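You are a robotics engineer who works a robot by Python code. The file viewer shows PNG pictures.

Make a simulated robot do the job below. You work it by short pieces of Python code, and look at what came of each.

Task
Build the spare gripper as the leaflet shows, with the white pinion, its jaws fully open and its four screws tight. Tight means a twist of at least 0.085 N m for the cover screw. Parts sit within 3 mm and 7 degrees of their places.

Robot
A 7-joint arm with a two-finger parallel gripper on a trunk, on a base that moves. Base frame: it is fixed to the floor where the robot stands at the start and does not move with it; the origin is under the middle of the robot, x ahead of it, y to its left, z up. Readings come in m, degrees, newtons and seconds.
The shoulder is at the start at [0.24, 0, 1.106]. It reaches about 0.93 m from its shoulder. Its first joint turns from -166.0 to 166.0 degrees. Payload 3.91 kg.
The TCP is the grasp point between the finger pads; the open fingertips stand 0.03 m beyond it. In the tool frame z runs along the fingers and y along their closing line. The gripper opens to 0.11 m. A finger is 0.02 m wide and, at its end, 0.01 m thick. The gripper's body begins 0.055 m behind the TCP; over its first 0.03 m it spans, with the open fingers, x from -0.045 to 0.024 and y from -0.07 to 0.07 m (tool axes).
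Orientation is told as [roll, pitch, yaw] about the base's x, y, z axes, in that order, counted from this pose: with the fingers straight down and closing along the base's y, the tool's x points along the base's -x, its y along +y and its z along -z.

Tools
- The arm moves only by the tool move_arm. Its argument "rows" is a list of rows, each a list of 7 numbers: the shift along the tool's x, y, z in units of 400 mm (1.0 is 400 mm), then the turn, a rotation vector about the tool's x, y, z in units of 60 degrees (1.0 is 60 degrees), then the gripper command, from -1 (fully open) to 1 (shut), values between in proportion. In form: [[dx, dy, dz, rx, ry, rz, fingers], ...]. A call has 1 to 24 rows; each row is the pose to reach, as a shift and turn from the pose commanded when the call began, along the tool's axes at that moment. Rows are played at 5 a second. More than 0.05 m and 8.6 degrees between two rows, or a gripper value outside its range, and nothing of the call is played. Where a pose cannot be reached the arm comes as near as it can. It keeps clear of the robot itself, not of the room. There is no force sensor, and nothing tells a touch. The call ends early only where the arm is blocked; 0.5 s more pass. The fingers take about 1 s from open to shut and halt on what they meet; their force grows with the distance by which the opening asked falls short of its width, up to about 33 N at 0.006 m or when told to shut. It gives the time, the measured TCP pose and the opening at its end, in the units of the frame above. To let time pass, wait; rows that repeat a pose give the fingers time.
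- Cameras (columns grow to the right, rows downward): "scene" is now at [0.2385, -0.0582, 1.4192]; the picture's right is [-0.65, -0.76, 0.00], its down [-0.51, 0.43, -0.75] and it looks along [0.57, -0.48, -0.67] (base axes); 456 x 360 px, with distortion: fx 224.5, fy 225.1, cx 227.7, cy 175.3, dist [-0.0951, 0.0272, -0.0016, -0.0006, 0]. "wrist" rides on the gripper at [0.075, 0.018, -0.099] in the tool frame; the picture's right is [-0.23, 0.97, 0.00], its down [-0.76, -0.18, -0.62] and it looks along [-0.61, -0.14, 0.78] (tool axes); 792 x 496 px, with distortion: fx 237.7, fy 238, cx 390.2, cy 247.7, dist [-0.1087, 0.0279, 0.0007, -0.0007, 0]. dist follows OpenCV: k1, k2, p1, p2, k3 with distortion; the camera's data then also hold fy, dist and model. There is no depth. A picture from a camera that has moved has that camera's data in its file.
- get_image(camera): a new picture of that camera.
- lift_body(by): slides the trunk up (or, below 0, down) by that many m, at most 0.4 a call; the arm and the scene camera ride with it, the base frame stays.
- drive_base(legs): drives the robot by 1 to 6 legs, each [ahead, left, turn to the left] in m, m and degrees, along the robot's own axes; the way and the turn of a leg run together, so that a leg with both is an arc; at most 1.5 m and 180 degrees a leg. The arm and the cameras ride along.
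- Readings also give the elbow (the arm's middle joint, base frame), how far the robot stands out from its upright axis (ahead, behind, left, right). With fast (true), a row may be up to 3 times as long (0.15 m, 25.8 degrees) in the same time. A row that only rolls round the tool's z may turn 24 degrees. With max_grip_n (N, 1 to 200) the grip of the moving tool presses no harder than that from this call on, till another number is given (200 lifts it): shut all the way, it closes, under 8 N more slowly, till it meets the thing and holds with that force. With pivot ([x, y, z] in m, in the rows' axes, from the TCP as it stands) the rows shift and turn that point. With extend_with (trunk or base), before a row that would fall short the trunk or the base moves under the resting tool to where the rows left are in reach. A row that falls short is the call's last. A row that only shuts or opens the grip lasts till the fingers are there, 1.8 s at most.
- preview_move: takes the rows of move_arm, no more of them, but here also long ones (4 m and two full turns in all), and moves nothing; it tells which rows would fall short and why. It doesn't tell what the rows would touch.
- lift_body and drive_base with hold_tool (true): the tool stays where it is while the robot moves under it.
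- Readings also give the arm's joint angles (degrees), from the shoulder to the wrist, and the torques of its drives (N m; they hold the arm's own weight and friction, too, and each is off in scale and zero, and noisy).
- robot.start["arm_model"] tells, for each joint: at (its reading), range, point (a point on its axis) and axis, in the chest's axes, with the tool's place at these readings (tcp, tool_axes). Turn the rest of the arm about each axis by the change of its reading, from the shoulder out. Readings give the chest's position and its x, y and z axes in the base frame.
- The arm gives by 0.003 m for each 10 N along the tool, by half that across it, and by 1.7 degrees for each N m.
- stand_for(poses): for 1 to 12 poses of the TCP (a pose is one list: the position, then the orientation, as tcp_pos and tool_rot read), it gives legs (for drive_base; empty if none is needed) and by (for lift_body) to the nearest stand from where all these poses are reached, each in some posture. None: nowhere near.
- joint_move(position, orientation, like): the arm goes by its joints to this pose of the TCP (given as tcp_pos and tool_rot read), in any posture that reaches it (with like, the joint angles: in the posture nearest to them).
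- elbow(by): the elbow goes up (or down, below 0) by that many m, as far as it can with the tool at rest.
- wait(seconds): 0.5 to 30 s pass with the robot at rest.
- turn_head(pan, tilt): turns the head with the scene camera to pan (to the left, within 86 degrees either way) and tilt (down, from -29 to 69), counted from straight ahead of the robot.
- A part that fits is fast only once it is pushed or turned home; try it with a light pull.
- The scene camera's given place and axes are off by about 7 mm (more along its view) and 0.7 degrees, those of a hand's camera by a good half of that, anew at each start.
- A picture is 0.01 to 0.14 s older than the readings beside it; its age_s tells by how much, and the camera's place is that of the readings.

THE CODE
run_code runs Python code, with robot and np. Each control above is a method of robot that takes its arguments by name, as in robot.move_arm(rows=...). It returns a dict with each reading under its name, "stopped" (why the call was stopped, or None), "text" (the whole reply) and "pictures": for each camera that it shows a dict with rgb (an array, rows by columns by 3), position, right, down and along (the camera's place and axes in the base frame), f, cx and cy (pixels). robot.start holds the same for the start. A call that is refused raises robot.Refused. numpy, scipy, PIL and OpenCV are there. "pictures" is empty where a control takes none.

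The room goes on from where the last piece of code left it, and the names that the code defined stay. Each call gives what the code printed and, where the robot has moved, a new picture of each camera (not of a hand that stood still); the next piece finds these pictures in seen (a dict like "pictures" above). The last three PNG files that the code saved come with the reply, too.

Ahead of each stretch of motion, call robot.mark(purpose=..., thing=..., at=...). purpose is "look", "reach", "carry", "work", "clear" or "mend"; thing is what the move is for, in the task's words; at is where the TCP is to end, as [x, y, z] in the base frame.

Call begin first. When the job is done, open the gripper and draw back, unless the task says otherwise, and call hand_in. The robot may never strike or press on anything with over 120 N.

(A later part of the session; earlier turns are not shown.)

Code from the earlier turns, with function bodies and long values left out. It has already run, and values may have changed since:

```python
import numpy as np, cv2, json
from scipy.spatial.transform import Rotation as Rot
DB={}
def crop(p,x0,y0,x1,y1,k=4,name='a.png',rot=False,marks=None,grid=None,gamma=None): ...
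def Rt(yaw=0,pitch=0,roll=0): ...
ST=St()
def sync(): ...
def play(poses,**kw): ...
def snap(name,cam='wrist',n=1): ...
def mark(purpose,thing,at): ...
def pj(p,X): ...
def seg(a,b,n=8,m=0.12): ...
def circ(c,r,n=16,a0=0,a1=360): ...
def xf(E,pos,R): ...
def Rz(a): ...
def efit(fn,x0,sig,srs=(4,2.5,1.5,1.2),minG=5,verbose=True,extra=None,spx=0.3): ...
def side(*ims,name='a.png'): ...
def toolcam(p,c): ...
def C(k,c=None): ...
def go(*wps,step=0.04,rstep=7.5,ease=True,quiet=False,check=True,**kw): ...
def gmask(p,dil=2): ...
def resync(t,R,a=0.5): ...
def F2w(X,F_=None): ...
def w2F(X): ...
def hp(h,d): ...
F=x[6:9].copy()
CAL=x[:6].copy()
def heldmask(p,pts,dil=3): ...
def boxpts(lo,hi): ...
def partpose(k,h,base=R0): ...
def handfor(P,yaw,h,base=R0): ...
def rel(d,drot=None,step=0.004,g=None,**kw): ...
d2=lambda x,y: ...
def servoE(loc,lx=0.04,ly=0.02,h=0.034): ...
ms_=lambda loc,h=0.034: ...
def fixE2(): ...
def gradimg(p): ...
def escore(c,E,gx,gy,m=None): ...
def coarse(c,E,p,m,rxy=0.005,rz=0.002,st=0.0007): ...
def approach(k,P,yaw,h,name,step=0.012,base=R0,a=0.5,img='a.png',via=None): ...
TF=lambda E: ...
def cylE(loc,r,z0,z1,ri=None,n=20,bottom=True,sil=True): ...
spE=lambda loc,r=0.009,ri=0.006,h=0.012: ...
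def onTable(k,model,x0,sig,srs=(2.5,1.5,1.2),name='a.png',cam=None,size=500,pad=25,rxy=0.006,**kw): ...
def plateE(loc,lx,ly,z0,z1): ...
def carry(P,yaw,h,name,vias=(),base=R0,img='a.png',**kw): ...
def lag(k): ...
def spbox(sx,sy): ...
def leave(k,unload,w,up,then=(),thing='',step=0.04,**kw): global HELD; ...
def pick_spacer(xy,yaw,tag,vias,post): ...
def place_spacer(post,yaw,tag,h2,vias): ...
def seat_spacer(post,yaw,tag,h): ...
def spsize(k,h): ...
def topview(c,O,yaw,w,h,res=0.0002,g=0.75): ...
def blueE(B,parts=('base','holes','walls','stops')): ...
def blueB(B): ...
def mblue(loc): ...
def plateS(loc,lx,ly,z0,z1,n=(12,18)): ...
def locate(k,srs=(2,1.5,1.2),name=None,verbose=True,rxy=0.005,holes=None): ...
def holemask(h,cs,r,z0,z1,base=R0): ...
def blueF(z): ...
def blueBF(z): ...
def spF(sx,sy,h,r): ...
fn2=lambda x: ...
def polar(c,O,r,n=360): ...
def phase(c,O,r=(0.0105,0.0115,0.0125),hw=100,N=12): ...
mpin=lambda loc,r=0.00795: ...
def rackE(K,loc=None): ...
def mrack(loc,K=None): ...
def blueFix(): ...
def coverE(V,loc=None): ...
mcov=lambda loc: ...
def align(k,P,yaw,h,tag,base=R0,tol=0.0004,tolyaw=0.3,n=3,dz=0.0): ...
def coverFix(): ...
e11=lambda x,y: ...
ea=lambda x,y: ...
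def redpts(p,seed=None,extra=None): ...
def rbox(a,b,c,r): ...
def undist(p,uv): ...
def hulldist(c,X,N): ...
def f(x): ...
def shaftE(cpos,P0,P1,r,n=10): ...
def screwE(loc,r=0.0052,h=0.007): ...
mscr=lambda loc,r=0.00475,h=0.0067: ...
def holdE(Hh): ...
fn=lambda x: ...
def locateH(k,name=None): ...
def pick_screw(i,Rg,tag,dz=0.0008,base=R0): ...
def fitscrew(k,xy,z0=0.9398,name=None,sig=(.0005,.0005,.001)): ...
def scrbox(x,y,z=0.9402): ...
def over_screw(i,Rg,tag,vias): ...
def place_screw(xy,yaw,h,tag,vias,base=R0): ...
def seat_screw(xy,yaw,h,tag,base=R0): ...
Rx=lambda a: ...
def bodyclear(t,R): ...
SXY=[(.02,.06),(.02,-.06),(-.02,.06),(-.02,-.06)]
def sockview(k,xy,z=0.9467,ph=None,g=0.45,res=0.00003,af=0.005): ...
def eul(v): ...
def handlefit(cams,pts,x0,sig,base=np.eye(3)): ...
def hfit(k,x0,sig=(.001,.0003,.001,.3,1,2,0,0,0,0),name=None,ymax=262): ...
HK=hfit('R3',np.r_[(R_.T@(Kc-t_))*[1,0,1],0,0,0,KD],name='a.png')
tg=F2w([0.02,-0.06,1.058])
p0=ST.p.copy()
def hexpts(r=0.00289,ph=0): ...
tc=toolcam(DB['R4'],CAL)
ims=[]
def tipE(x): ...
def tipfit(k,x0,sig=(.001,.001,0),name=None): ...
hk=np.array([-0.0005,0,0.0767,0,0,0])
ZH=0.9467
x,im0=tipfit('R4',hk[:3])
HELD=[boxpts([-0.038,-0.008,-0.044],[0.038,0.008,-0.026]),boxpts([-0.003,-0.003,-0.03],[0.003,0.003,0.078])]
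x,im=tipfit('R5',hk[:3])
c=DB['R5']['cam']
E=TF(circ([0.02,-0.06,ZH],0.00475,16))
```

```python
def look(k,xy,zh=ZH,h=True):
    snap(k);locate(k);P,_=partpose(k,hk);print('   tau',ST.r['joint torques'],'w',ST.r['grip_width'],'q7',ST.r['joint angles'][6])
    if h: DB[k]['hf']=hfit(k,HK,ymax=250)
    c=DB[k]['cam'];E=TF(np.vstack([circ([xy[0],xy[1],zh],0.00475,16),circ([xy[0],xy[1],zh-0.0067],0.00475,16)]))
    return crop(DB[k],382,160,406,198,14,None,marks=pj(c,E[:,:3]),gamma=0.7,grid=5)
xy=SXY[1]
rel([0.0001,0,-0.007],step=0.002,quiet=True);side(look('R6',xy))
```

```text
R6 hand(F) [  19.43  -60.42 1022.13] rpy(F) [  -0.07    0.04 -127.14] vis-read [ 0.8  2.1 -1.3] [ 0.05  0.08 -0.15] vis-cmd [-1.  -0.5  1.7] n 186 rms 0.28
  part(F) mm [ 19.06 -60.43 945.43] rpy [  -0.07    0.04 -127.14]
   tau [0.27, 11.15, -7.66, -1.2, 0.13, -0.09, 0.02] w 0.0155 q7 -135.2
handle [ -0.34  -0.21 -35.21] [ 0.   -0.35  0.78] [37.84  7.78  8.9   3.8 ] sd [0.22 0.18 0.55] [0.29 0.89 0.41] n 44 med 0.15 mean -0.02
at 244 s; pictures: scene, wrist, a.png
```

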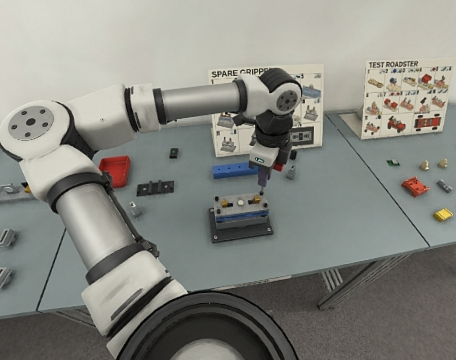

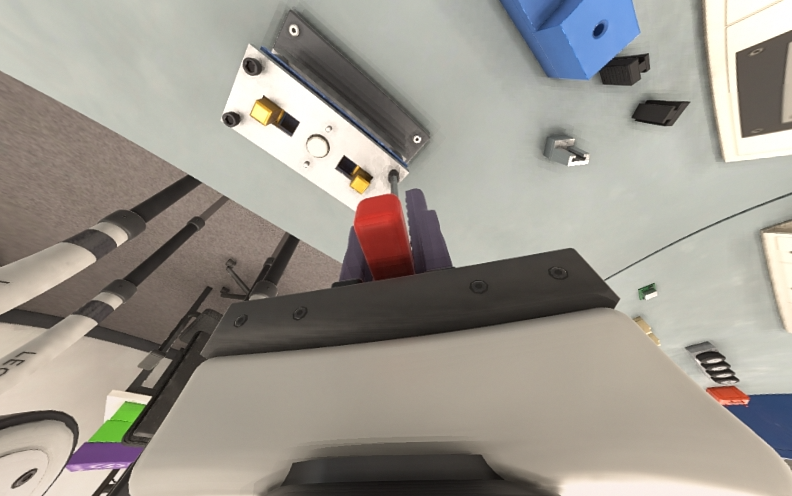

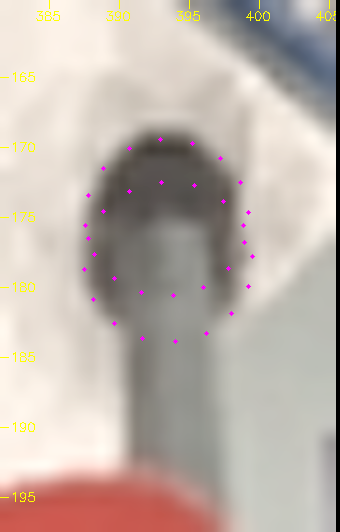

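```python
def turn(deg,dz=0,d=(0,0),rstep=20,hold=0,**kw):
    """clockwise by deg about the tool axis"""
    pure=dz==0 and d==(0,0)
    n=int(np.ceil(abs(deg)/(rstep if pure else min(rstep,8))));D=Rz(F[2])@[d[0],d[1],dz];dl=ST.R.T@D/0.4
    rows=[[*map(float,dl*s),0,0,float(deg*s/60),float(ST.g)] for s in np.arange(1,n+1)/n];rows+=rows[-1:]*hold
    assert len(rows)<=24
    r=robot.move_arm(rows=rows,**kw);ST.r=r;ST.p=ST.p+D;ST.R=ST.R@Rz(deg)
    if r['stopped'] or 'short' in r['text']: print('STOPPED',r['text']);sync();raise RuntimeError('stopped')
turn(40,dz=-0.0005,d=(0.0007,0.0003));side(look('R7',xy))
```

```text
R7 hand(F) [  20.43  -60.96 1021.53] rpy(F) [  -0.34   -0.24 -167.1 ] vis-read [ 1.4  1.9 -1.8] [ 0.17  0.08 -0.15] vis-cmd [-0.7 -1.4  1.6] n 178 rms 0.29
  part(F) mm [ 19.69 -60.46 944.83] rpy [  -0.34   -0.24 -167.1 ]
   tau [0.15, 11.28, -7.99, -1.67, 0.43, -0.03, 0.11] w 0.0155 q7 -96.6
handle [ -0.2   -0.11 -35.23] [-0.04 -0.21  0.78] [37.84  7.78  8.9   3.8 ] sd [0.23 0.21 0.55] [0.29 0.87 0.45] n 40 med 0.15 mean -0.01
at 245 s; pictures: scene, wrist, a.png
```

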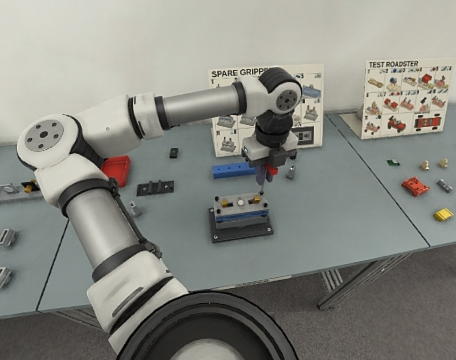

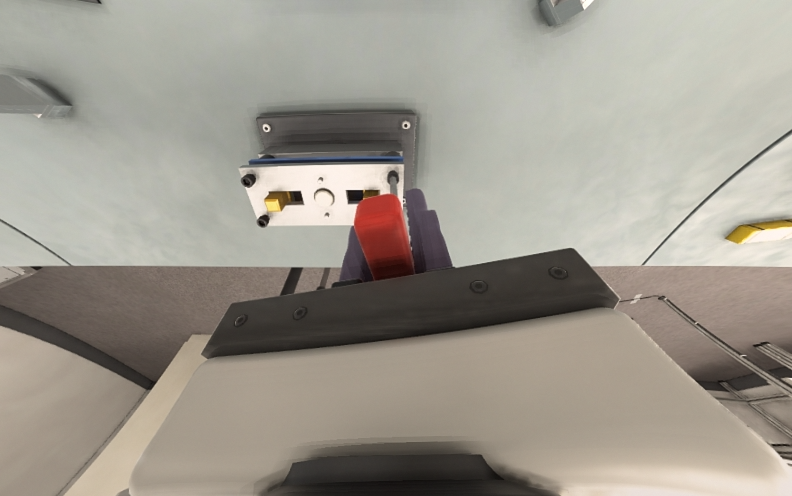

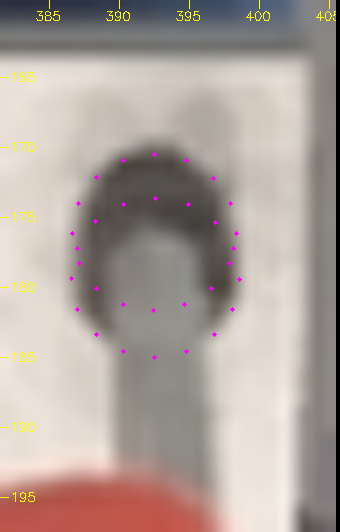

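```python
turn(80,rstep=12);side(look('R8',xy));tipfit('R8',hk[:3],name='b.png');
```

```text
R8 hand(F) [  20.3   -61.67 1021.35] rpy(F) [  0.11  -0.44 112.99] vis-read [ 1.3 -0.3 -2.3] [ 0.23 -0.02 -0.06] vis-cmd [-0.8 -2.1  1.4] n 121 rms 0.32
  part(F) mm [ 19.99 -60.85 944.65] rpy [  0.11  -0.44 112.99]
   tau [-0.49, 11.68, -8.17, -0.75, 0.36, -0.26, 0.02] w 0.0155 q7 -17.9
handle [ -0.12  -0.09 -35.22] [-0.01 -0.17  0.87] [37.84  7.78  8.9   3.8 ] sd [0.23 0.2  0.56] [0.29 0.88 0.43] n 42 med 0.13 mean -0.01
R8 tip in tool [-1.17 -0.41 76.7 ] [0.12 0.06 0.  ]
at 247 s; pictures: scene, wrist, a.png, b.png
```

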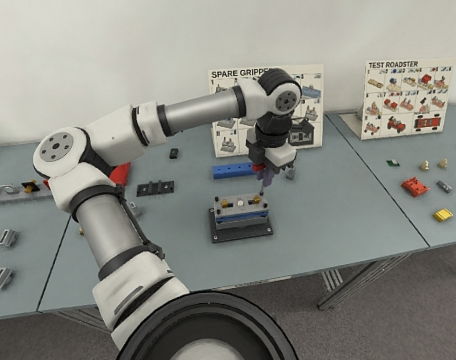

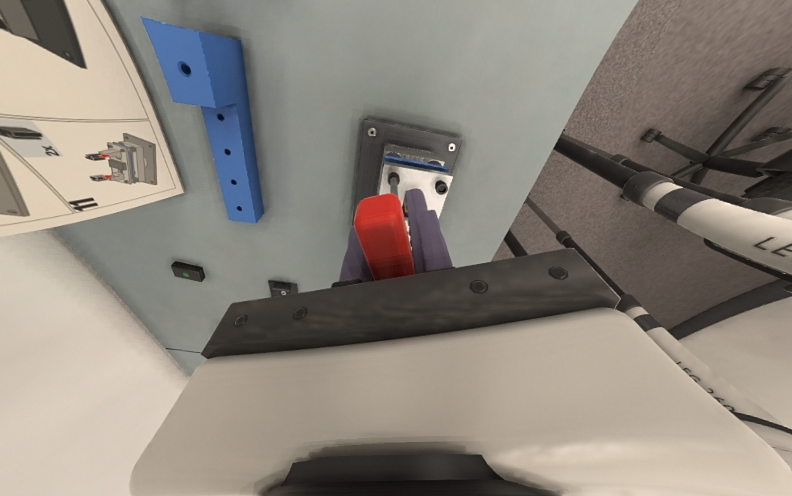

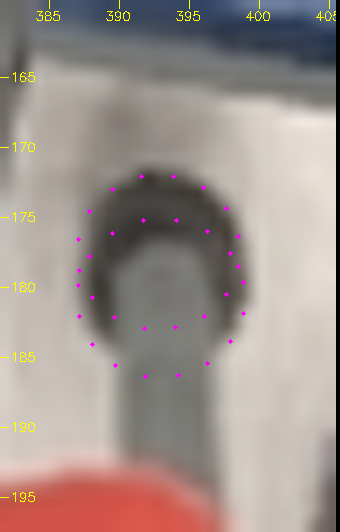

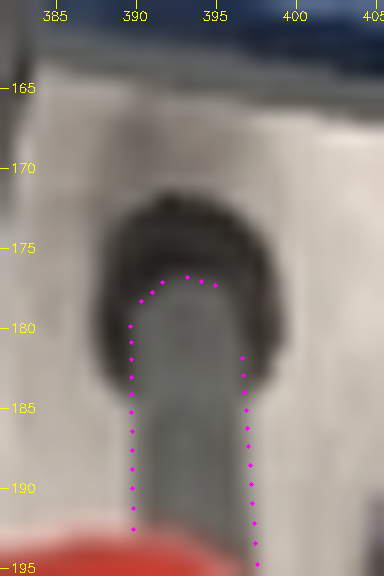

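```python
turn(180,d=(0,0.0006),rstep=8);side(look('R9',xy));tipfit('R9',hk[:3],name='b.png');
for k in['R5','R6','R7','R8','R9']: 
    print(k,(w2F(DB[k]['tcp'])*1e3).round(1),(w2F(DB[k]['cmd'][0])*1e3).round(1))
```

```text
R9 hand(F) [  20.52  -59.41 1021.14] rpy(F) [ -0.15   0.21 -66.85] vis-read [-0.5  1.5 -1.4] [ 0.09  0.02 -0.14] vis-cmd [-0.6 -0.4  1.2] n 190 rms 0.28
  part(F) mm [ 20.17 -59.57 944.44] rpy [ -0.15   0.21 -66.85]
   tau [0.19, 11.78, -8.95, -0.86, 0.16, 0.04, 0.07] w 0.0155 q7 161.5
handle [ -0.6   -0.39 -34.8 ] [ 0.05 -0.49  0.77] [37.84  7.78  8.9   3.8 ] sd [0.23 0.2  0.55] [0.29 0.89 0.42] n 45 med 0.14 mean -0.1
R9 tip in tool [-1.02 -0.64 76.7 ] [0.13 0.07 0.  ]
R5 [  19.6  -61.7 1029.7] [  20.3  -59.9 1027.4]
R6 [  18.7  -61.7 1023.8] [  20.4  -59.9 1020.4]
R7 [  20.1  -61.5 1024.1] [  21.1  -59.6 1019.9]
R8 [  20.6  -61.3 1023.8] [  21.1  -59.6 1019.9]
R9 [  19.9  -60.3 1023.1] [  21.1  -59.  1019.9]
at 252 s; pictures: scene, wrist, a.png, b.png
```

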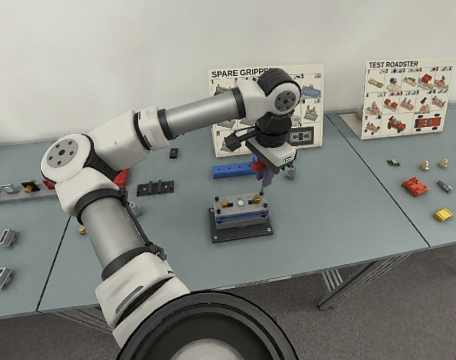

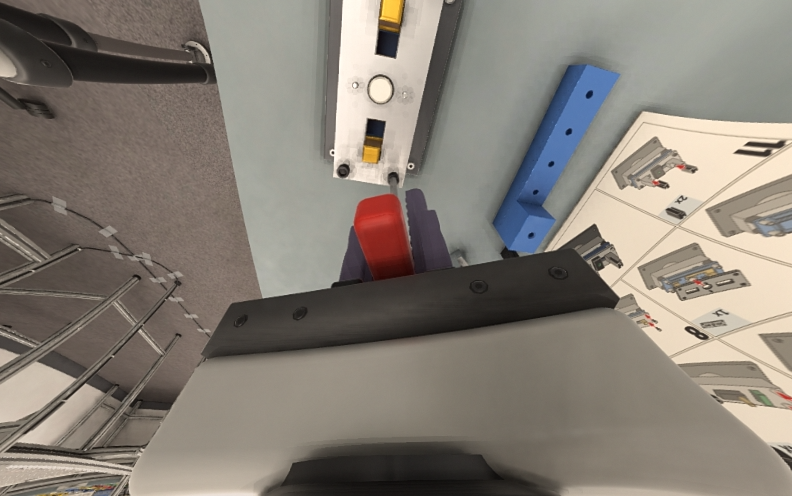

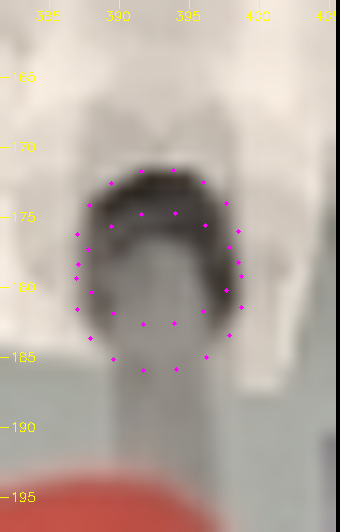

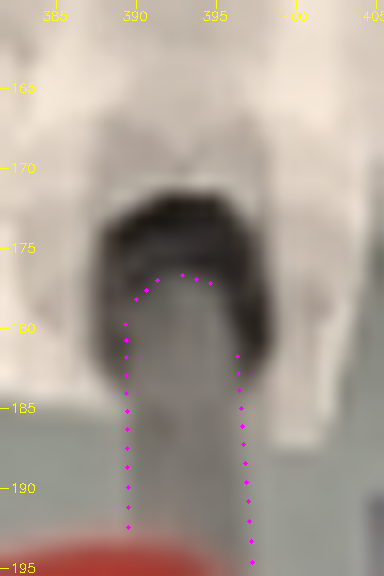

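```python
rel([0,0,0.009],step=0.005,quiet=True);turn(-303,rstep=23.5);im=look('R10',xy);x,im2=tipfit('R10',hk[:3])
P,im3=fitscrew('R10',xy,0.9395,sig=(.0002,.0002,.002));side(im,im2,im3)
```

```text
R10 hand(F) [  20.05  -58.98 1029.16] rpy(F) [  -0.09   -0.12 -123.98] vis-read [ 0.6  2.1 -1.7] [ 0.11  0.14 -0.17] vis-cmd [-1.1 -0.   0.3] n 197 rms 0.29
  part(F) mm [ 19.54 -59.17 952.46] rpy [  -0.09   -0.12 -123.98]
   tau [-0.65, 11.89, -8.71, -1.65, 0.18, -0.09, 0.01] w 0.0155 q7 -137.5
handle [ -0.49  -0.2  -35.01] [ 0.02 -0.4   0.67] [37.84  7.78  8.9   3.8 ] sd [0.23 0.19 0.55] [0.29 0.88 0.4 ] n 43 med 0.15 mean -0.03
R10 tip in tool [-0.12 -0.55 76.7 ] [0.14 0.07 0.  ]
n 35 / 38 med|r| 0.22 rms 0.32
R10 pos [ 849.15 -331.35  939.21] yaw 0.0 dims [] sd [0.14 0.15 0.56] 0.0
   screw F [ 19.86 -59.96 939.21]
at 256 s; pictures: scene, wrist, a.png
```

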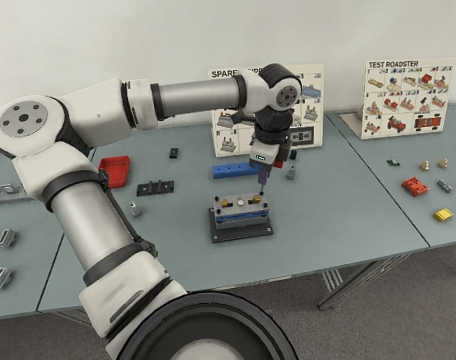

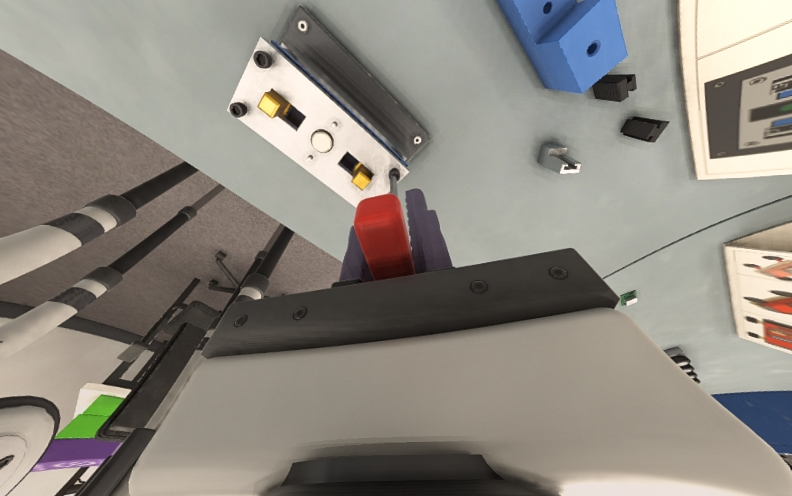

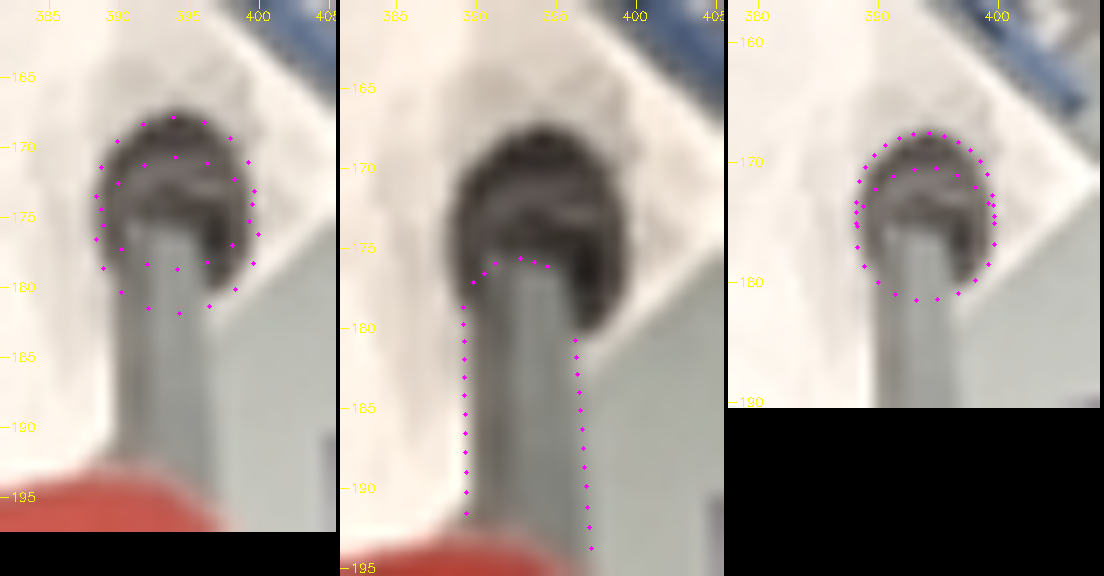

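```python
def screwz(k,xy,z0=0.9395,keymask=True,xyfree=0.0):
    p=DB[k];c=p['cam'];m=gmask(p)|heldmask(p,HELD);x0=np.r_[F2w([xy[0],xy[1],z0])];loc=c['position']-x0
    x,sd=efit(lambda x:[(c,xf(mscr(loc),x,np.eye(3)),m)],x0,[xyfree,xyfree,0.003],(2,1.5,1.2),verbose=False);return round(x[2]*1e3,2),round(sd[2]*1e3,2)
for k in['Q7','R4','R5','R6','R7','R8','R9','R10']:
    print(k,[tuple(map(float,screwz(k,s))) for s in SXY])
```

```text
Q7 [(939.6, 0.08), (939.88, 0.13), (939.92, 0.09), (940.54, 0.37)]
R4 [(940.24, 0.2), (940.06, 0.3), (940.0, 0.17), (939.34, 0.45)]
R5 [(940.12, 0.15), (940.0, 0.35), (939.77, 0.13), (939.5, 3.0)]
R6 [(940.03, 0.14), (939.27, 0.37), (940.03, 0.13), (939.5, 3.0)]
R7 [(939.73, 0.13), (939.17, 0.33), (939.54, 0.13), (939.5, 3.0)]
R8 [(939.5, 3.0), (939.5, 3.0), (939.5, 3.0), (939.5, 0.16)]
R9 [(939.5, 3.0), (939.5, 3.0), (939.5, 3.0), (940.0, 0.2)]
R10 [(939.85, 0.15), (939.58, 0.28), (939.88, 0.14), (939.5, 3.0)]
at 256 s; pictures: none, as the robot has not moved
```

```python
hk[:3]=[-0.0002,-0.0004,0.0767];P,_=partpose('R10',hk)
e=np.r_[np.array(xy)-P[:2],0];print(e*1e3)
def down(e,dz):
    p0=ST.p.copy();E=Rz(F[2])@e
    n=max(2,int(np.ceil(abs(dz)/0.0022)));play([(p0+E+[0,0,dz*s],ST.R,ST.g) for s in np.arange(1,n+1)/n])
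down(e*0.8,0.9435-P[2]);side(look('R11',xy,0.9460));print(screwz('R11',xy))
```

```text
part(F) mm [ 19.42 -58.98 952.46] rpy [  -0.09   -0.12 -123.98]
[ 0.5834 -1.0157  0.    ]
R11 hand(F) [  20.86  -59.74 1021.1 ] rpy(F) [  -0.05   -0.06 -124.12] vis-read [ 0.3  2.6 -1.7] [ 0.07  0.1  -0.14] vis-cmd [-0.7  0.1  1.2] n 190 rms 0.34
  part(F) mm [ 20.31 -59.7  944.4 ] rpy [  -0.05   -0.06 -124.12]
   tau [-0.43, 10.68, -8.14, -1.2, 0.24, -0.12, -0.01] w 0.0155 q7 -137.6
handle [ -0.45  -0.24 -35.06] [ 0.02 -0.38  0.74] [37.84  7.78  8.9   3.8 ] sd [0.23 0.18 0.55] [0.29 0.87 0.4 ] n 44 med 0.13 mean -0.03
(np.float64(939.5), np.float64(3.0))
at 257 s; pictures: scene, wrist, a.png
```

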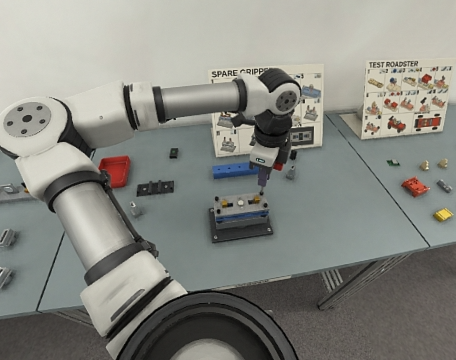

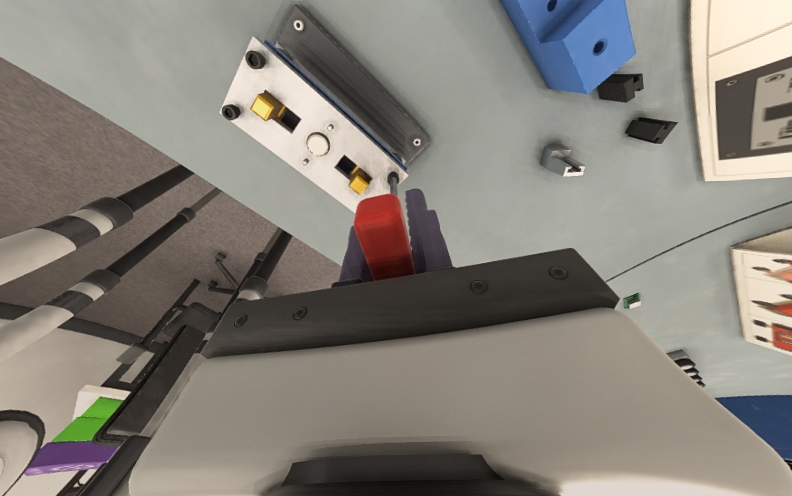

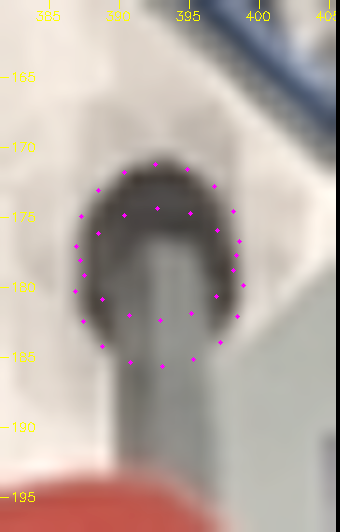

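```python
def stroke(deg,dz=0,d=(0,0),rstep=18,hold=0):
    """clockwise roll; the feed goes into the gentle first and last rows"""
    D=Rz(F[2])@[d[0],d[1],dz];dl=ST.R.T@D/0.4
    if deg<=16: A=[deg/2,deg];S=[0.5,1]
    else:
        n=int(np.ceil((deg-16)/rstep));A=[8]+list(8+(deg-16)*np.arange(1,n+1)/n)+[deg];S=[0.6]*(n+1)+[1]
    rows=[[*map(float,dl*s),0,0,float(a/60),float(ST.g)] for a,s in zip(A,S)];rows+=rows[-1:]*hold
    r=robot.move_arm(rows=rows);ST.r=r;ST.p=ST.p+D;ST.R=ST.R@Rz(deg)
    if r['stopped'] or 'short' in r['text']: print('STOPPED',r['text']);sync();raise RuntimeError('stopped')
TURNED={1:300}
stroke(150,-0.0012);TURNED[1]+=150;side(look('R12',xy,0.9452))
```

```text
R12 hand(F) [  20.37  -61.18 1020.51] rpy(F) [ 0.18 -0.06 85.9 ] vis-read [ 0.8 -0.5 -1.2] [ 0.21  0.   -0.13] vis-cmd [-1.2 -1.4  1.8] n 188 rms 0.29
  part(F) mm [ 20.55 -60.91 943.81] rpy [ 0.18 -0.06 85.9 ]
   tau [-0.48, 11.35, -7.93, -0.32, 0.28, 0.07, 0.01] w 0.0155 q7 9.0
handle [ -0.16  -0.09 -35.34] [-0.02 -0.23  0.68] [37.84  7.78  8.9   3.8 ] sd [0.23 0.2  0.55] [0.29 0.88 0.44] n 42 med 0.18 mean -0.02
at 259 s; pictures: scene, wrist, a.png
```

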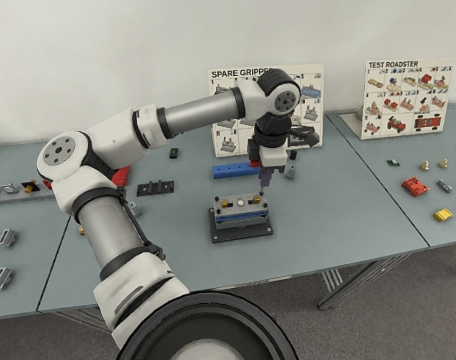

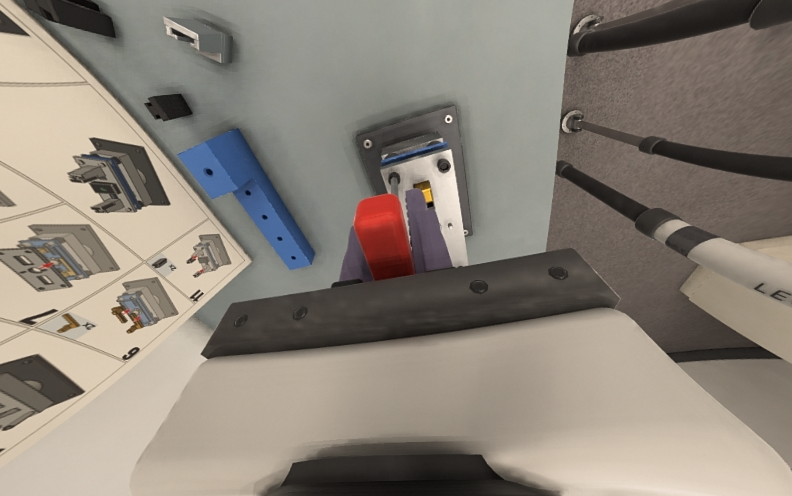

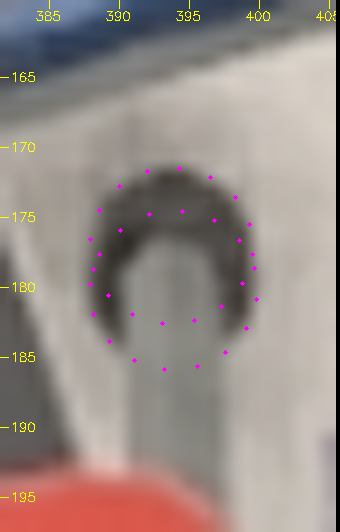

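```python
stroke(153,-0.0003);TURNED[1]+=150;i1=look('R13',xy,0.9452)
def back(deg,up=0.008):
    dl=ST.R.T@[0,0,up]/0.4;n=int(np.ceil(deg/23.5))
    rows=[[*map(float,dl*s),0,0,0,float(ST.g)] for s in(0.3,0.7,1,1)]+[[*map(float,dl),0,0,float(-deg*s/60),float(ST.g)] for s in np.arange(1,n+1)/n]
    r=robot.move_arm(rows=rows);ST.r=r;ST.p=ST.p+[0,0,up];ST.R=ST.R@Rz(-deg)
    if r['stopped'] or 'short' in r['text']: print('STOPPED',r['text']);sync();raise RuntimeError('stopped')
assert ST.r['grip_width']<0.0162
back(303);i2=look('R14',xy,0.9452);x,im2=tipfit('R14',hk[:3]);print(screwz('R14',xy,0.9385));side(i1,i2,im2)
```

```text
R13 hand(F) [  19.65  -59.96 1019.87] rpy(F) [  0.16  -0.19 -67.27] vis-read [-1.1  1.9 -1.6] [ 0.1  -0.03  0.21] vis-cmd [-1.9 -0.2  1.4] n 188 rms 0.29
  part(F) mm [ 19.66 -60.45 943.17] rpy [  0.16  -0.19 -67.27]
   tau [-0.29, 11.13, -7.73, -0.58, 0.16, 0.1, 0.03] w 0.0155 q7 162.1
handle [ -0.68  -0.45 -34.9 ] [ 0.06 -0.47  0.85] [37.84  7.78  8.9   3.8 ] sd [0.22 0.22 0.55] [0.29 0.85 0.45] n 47 med 0.18 mean -0.14
R14 hand(F) [  21.5   -59.82 1027.07] rpy(F) [   0.02   -0.04 -123.98] vis-read [-0.   2.5 -1. ] [ 0.03  0.1  -0.18] vis-cmd [-0.1 -0.   0.6] n 190 rms 0.31
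  part(F) mm [ 21.05 -59.82 950.37] rpy [   0.02   -0.04 -123.98]
   tau [0.12, 11.6, -8.72, -1.45, 0.22, -0.05, 0.03] w 0.0155 q7 -137.5
handle [ -0.38  -0.31 -35.35] [ 0.04 -0.13  0.87] [37.84  7.78  8.9   3.8 ] sd [0.21 0.17 0.55] [0.29 0.86 0.38] n 46 med 0.11 mean -0.02
R14 tip in tool [ 0.26 -0.18 76.7 ] [0.13 0.07 0.  ]
(np.float64(939.35), np.float64(0.29))
at 266 s; pictures: scene, wrist, a.png
```

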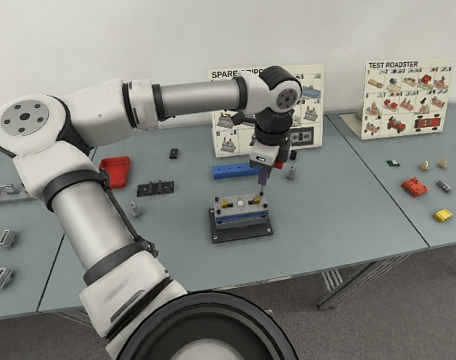

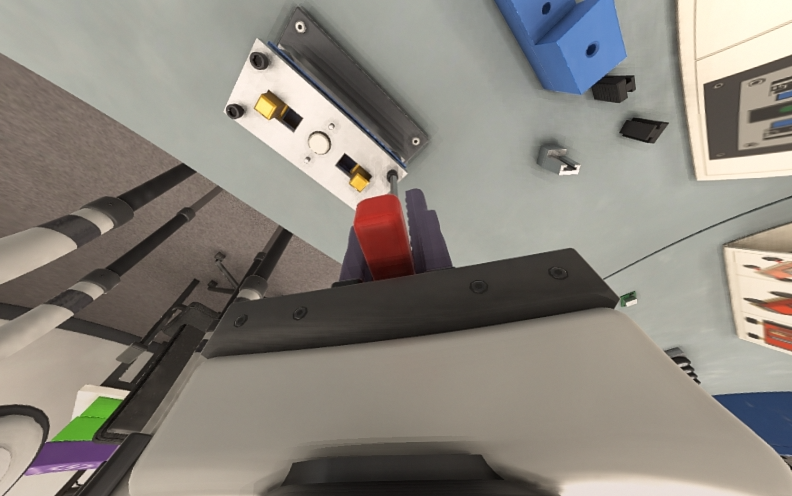

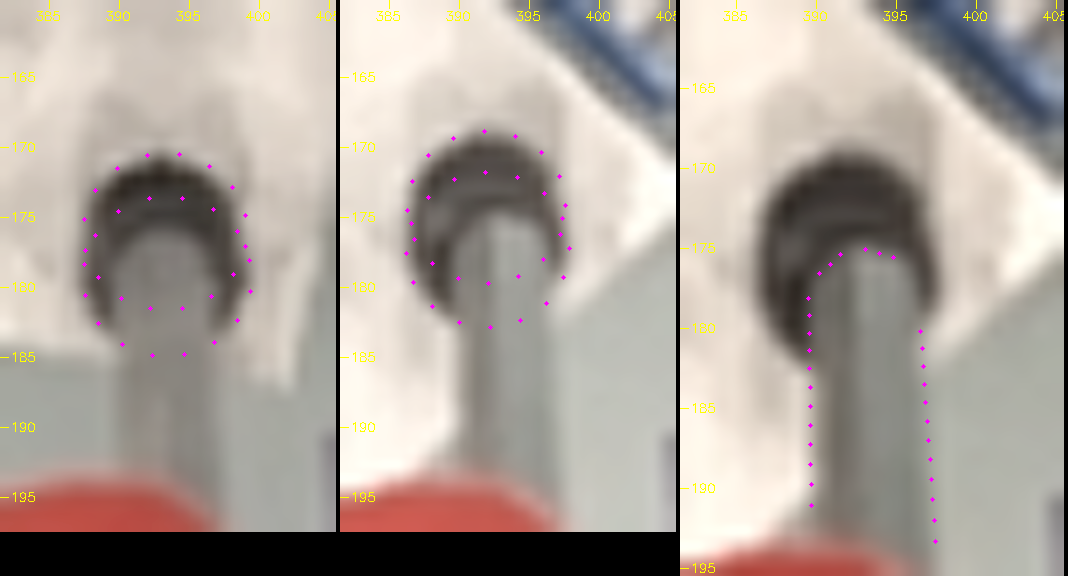

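```python
hk[:3]=[0.0002,-0.0002,0.0767]
YEND={1:-67}
xy=SXY[0];mark('work','screw',F2w([xy[0],xy[1],ZH+0.075]))
resync(*DB['R14']['loc'],a=0.5);tg=handfor([xy[0],xy[1],ZH+0.0045],242,hk)
go((ST.p+[0,0.008,0.013],),(tg[0]+[0,-0.012,0.013],tg[1]),tg,step=0.03,quiet=True)
i1=look('S1',xy);x,i2=tipfit('S1',hk[:3]);side(i1,i2)
```

```text
S1 hand(F) [  18.9    59.97 1028.79] rpy(F) [   0.16   -0.12 -118.31] vis-read [ 0.6  2.3 -2. ] [-0.01 -0.05 -0.02] vis-cmd [-1.2  0.2  0.9] n 194 rms 0.22
  part(F) mm [ 18.93  59.99 952.09] rpy [   0.16   -0.12 -118.31]
   tau [0.17, 11.29, -8.1, -1.76, 0.25, -0.06, -0.03] w 0.0155 q7 -129.3
handle [ -0.3   -0.23 -35.52] [ 0.02 -0.12  0.85] [37.84  7.78  8.9   3.8 ] sd [0.21 0.18 0.56] [0.29 0.86 0.39] n 45 med 0.15 mean -0.01
S1 tip in tool [ 0.36 -0.22 76.7 ] [0.12 0.06 0.  ]
at 267 s; pictures: scene, wrist, a.png
```

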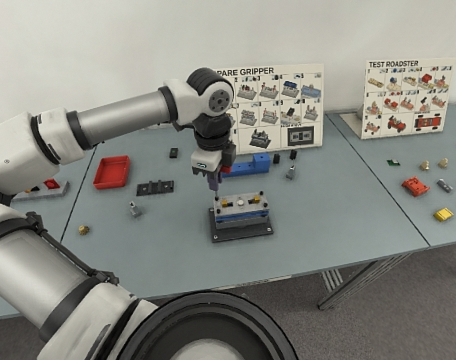

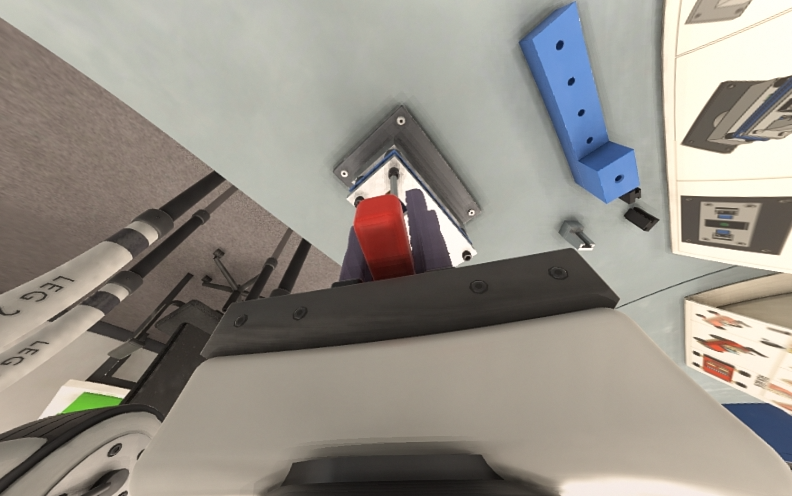

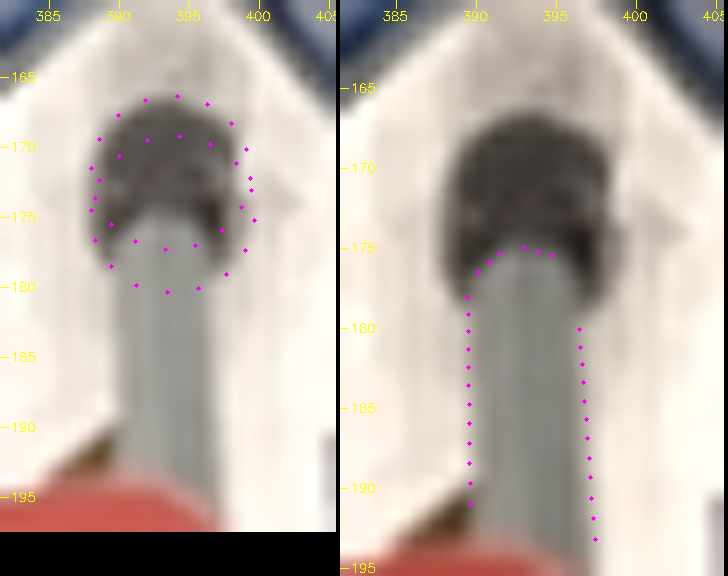

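```python
print('BR z',screwz('S1',SXY[1],0.9385),screwz('S1',SXY[1],0.9375))
def screwxy(k,xy,z):
    p=DB[k];c=p['cam'];x0=F2w([xy[0],xy[1],z]);loc=c['position']-x0
    m=heldmask(p,[boxpts([-0.003,-0.0028,-0.03],[0.003,0.0028,0.077])+hk[:3]*[1,1,0]]);m=cv2.erode(m,np.ones((3,3),np.uint8))
    x,sd=efit(lambda x:[(c,xf(mscr(loc),x,np.eye(3)),m)],x0,[.0004,.0004,0],(2,1.5,1.2),verbose=False);P=w2F(x);print('   screw at',(P[:2]*1e3).round(2),(sd[:2]*1e3).round(2));return P[:2]
hk[:3]=[0.0003,-0.0002,0.0767];P,_=partpose('S1',hk);sx=screwxy('S1',xy,0.9399)
e=np.r_[sx-P[:2],0];down(e*0.8,0.9437-P[2]);side(look('S2',xy))
```

```text
BR z (np.float64(938.47), np.float64(0.15)) (np.float64(938.44), np.float64(0.16))
  part(F) mm [ 18.98  60.08 952.09] rpy [   0.16   -0.12 -118.31]
   screw at [19.55 59.93] [0.1  0.11]
S2 hand(F) [  19.51   60.19 1021.64] rpy(F) [   0.2    -0.07 -118.3 ] vis-read [ 0.5  2.6 -1.8] [-0.01 -0.06 -0.02] vis-cmd [-1.   0.6  2.1] n 188 rms 0.26
  part(F) mm [ 19.67  60.33 944.94] rpy [   0.2    -0.07 -118.3 ]
   tau [0.48, 9.8, -6.58, -0.96, 0.17, -0.08, 0.0] w 0.0155 q7 -129.4
handle [ -0.38  -0.22 -35.42] [ 0.04 -0.01  0.71] [37.84  7.78  8.9   3.8 ] sd [0.23 0.18 0.57] [0.29 0.89 0.4 ] n 42 med 0.12 mean 0.01
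at 268 s; pictures: scene, wrist, a.png
```

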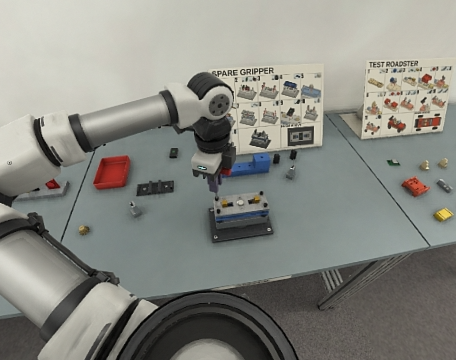

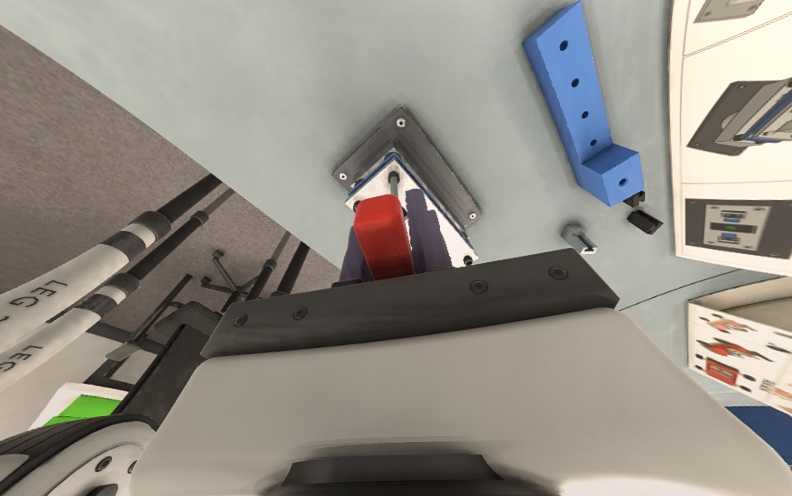

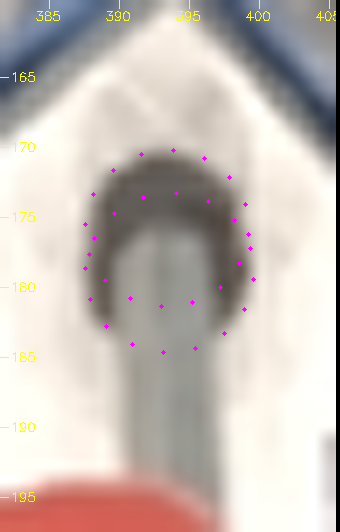

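```python
import io,contextlib
def quiet(fn,*a,**k):
    with contextlib.redirect_stdout(io.StringIO()): return fn(*a,**k)
def qlook(k,i,tag=''):
    xy=SXY[i];zh=ZH-TURNED.get(i,0)/360*0.0008
    im=quiet(look,k,xy,zh);P,Rp=quiet(partpose,k,hk);hf=DB[k]['hf'];r=ST.r;DB[k]['tau']=r['joint torques']
    print('%s %-6s turned %4d tip'%(k,tag,TURNED.get(i,0)),(P*1e3).round(2),'yaw %.1f lag %.1f'%(Rot.from_matrix(Rp).as_euler('xyz',degrees=True)[2],lag(k)[2]),'t3 %.1f t7 %.2f w %.4f q7 %.0f'%(r['joint torques'][2],r['joint torques'][6],r['grip_width'],r['joint angles'][6]),'handle',(hf[:3]*1e3).round(2),hf[4:6].round(2),'t',r['clock'])
    return P,im
ZF=0.94495
NK=[0]
def nk(): NK[0]+=1;return 'T%d'%NK[0]
def setin(i):
    """from the hover: centre the tip on the socket and lower it in"""
    xy=SXY[i];dz=TURNED.get(i,0)/360*0.0008;k=nk();P,im=qlook(k,i,'hover')
    x,_=quiet(tipfit,k,hk[:3]);assert np.abs(x-hk[:3]).max()<0.0012,x;hk[:2]=0.4*hk[:2]+0.6*x[:2]
    P,_=quiet(partpose,k,hk);sx=quiet(screwxy,k,xy,0.9399-dz);assert np.abs(sx-xy).max()<0.001,sx
    e=np.r_[0.7*sx+0.3*np.array(xy)-P[:2],0];print('    tip in hand',(hk[:2]*1e3).round(2),'e',(e[:2]*1e3).round(2))
    if np.abs(e).max()>0.0018:
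        rel(e*0.85,quiet=True);return setin(i)
    down(e*0.8,ZF-dz-0.0011-P[2]);k=nk();P,im2=qlook(k,i,'in')
    assert P[2]<ZF-dz+0.0008,'not in'
    return P,[im,im2]
def run(i,deg,P=None,count=None):
    d=(0,0) if P is None else tuple(np.clip((np.array(SXY[i])-P[:2])*0.5,-.0005,.0005))
    stroke(deg,-deg/360*0.0008,d);TURNED[i]=TURNED.get(i,0)+(deg if count is None else count);P,im=qlook(nk(),i,'end')
    assert ST.r['grip_width']<0.0162,'resistance'
    return im
ims=[run(0,300)];back(303);P,im=setin(0);ims+=im;ims.append(run(0,303,P,300));side(*ims)
```

```text
T1 end    turned  300 tip [ 19.48  60.37 943.58] yaw -57.9 lag 1.4 t3 -7.2 t7 0.09 w 0.0155 q7 167 handle [ -0.57  -0.39 -35.29] [-0.21  0.87] t 272.2
T2 hover  turned  300 tip [ 19.9   59.64 949.88] yaw -115.0 lag -0.3 t3 -8.6 t7 0.03 w 0.0155 q7 -132 handle [ -0.44  -0.14 -35.56] [-0.23  0.64] t 276.1
    tip in hand [0.12 0.18] e [-0.49  0.48]
T3 in     turned  300 tip [ 19.66  60.24 943.7 ] yaw -115.0 lag 0.3 t3 -7.7 t7 0.07 w 0.0155 q7 -132 handle [ -0.37  -0.29 -35.64] [-0.07  0.93] t 277.2
T4 end    turned  600 tip [ 19.09  60.89 942.99] yaw -57.7 lag 0.2 t3 -8.7 t7 0.01 w 0.0155 q7 166 handle [ -0.6   -0.52 -35.06] [-0.19  1.12] t 281.1
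at 281 s; pictures: scene, wrist, a.png
```

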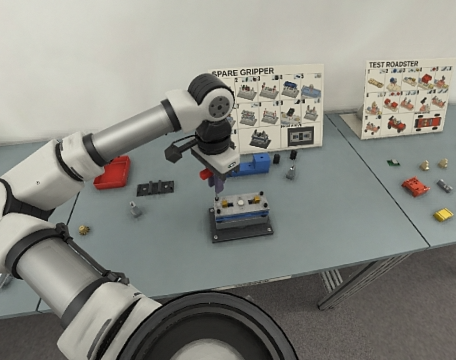

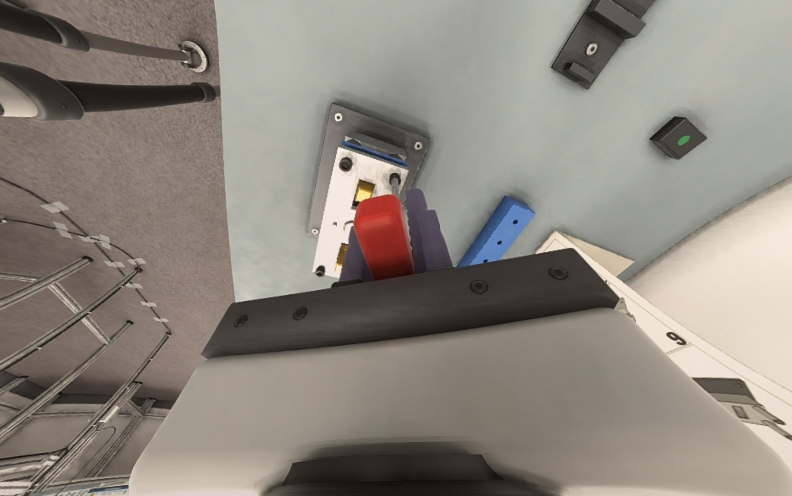

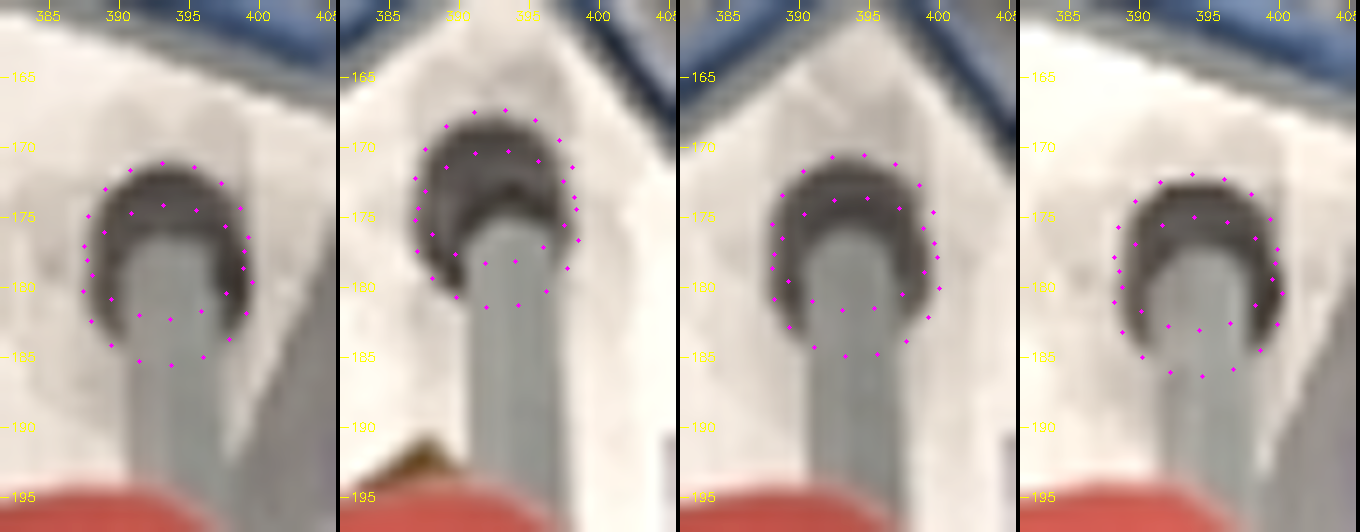

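```python
def setin(i):
    """from the hover: centre the tip on the socket and lower it in"""
    xy=SXY[i];dz=TURNED.get(i,0)/360*0.0008;k=nk();P,im=qlook(k,i,'hover')
    hk[2]=0.5*hk[2]+0.5*(0.0767+DB[k]['hf'][2]+0.0350)
    x,_=quiet(tipfit,k,hk[:3]);assert np.abs(x-hk[:3]).max()<0.0012,x;hk[:2]=0.4*hk[:2]+0.6*x[:2]
    P,_=quiet(partpose,k,hk);sx=quiet(screwxy,k,xy,0.9399-dz);assert np.abs(sx-xy).max()<0.001,sx
    e=np.r_[0.7*sx+0.3*np.array(xy)-P[:2],0];print('    tip in hand',(hk[:3]*1e3).round(2),'e',(e[:2]*1e3).round(2))
    if np.abs(e).max()>0.0018:
        rel(e*0.85,quiet=True);return setin(i)
    down(e*0.8,ZF-dz-0.0011-P[2]);k=nk();P,im2=qlook(k,i,'in')
    assert P[2]<ZF-dz+0.0008,'not in'
    return P,[im,im2]
back(303);P,ims=setin(0);ims.append(run(0,303,P,300))
back(303);P,im=setin(0);ims+=im;ims.append(run(0,183,P,180));side(*ims[-4:])
```

```text
T5 hover  turned  600 tip [ 19.82  59.99 950.51] yaw -115.3 lag -0.3 t3 -8.6 t7 0.01 w 0.0155 q7 -132 handle [ -0.38  -0.17 -35.57] [-0.05  0.77] t 284.9
    tip in hand [-0.03  0.4  76.42] e [-0.24  0.09]
T6 in     turned  600 tip [ 19.78  60.26 943.3 ] yaw -115.2 lag 0.5 t3 -7.3 t7 0.04 w 0.0155 q7 -132 handle [ -0.29  -0.22 -35.73] [-0.03  0.89] t 286.1
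T7 end    turned  900 tip [ 19.72  60.58 942.23] yaw -58.1 lag 0.1 t3 -8.7 t7 0.06 w 0.0155 q7 167 handle [ -0.59  -0.47 -35.35] [-0.26  1.06] t 290.2
T8 hover  turned  900 tip [ 19.52  59.24 950.06] yaw -115.2 lag -0.1 t3 -8.3 t7 0.01 w 0.0155 q7 -132 handle [ -0.43  -0.21 -35.53] [-0.15  0.72] t 294.1
    tip in hand [-0.24  0.36 76.29] e [0.35 0.84]
T9 in     turned  900 tip [ 20.    60.32 942.25] yaw -115.0 lag 0.3 t3 -8.0 t7 0.04 w 0.0155 q7 -132 handle [ -0.38  -0.3  -35.68] [-0.01  0.93] t 295.2
T10 end    turned 1080 tip [ 19.26  59.3  942.23] yaw 61.9 lag 0.7 t3 -8.4 t7 0.03 w 0.0155 q7 48 handle [ -0.48  -0.41 -35.54] [-0.26  0.89] t 297.9
at 298 s; pictures: scene, wrist, a.png
```

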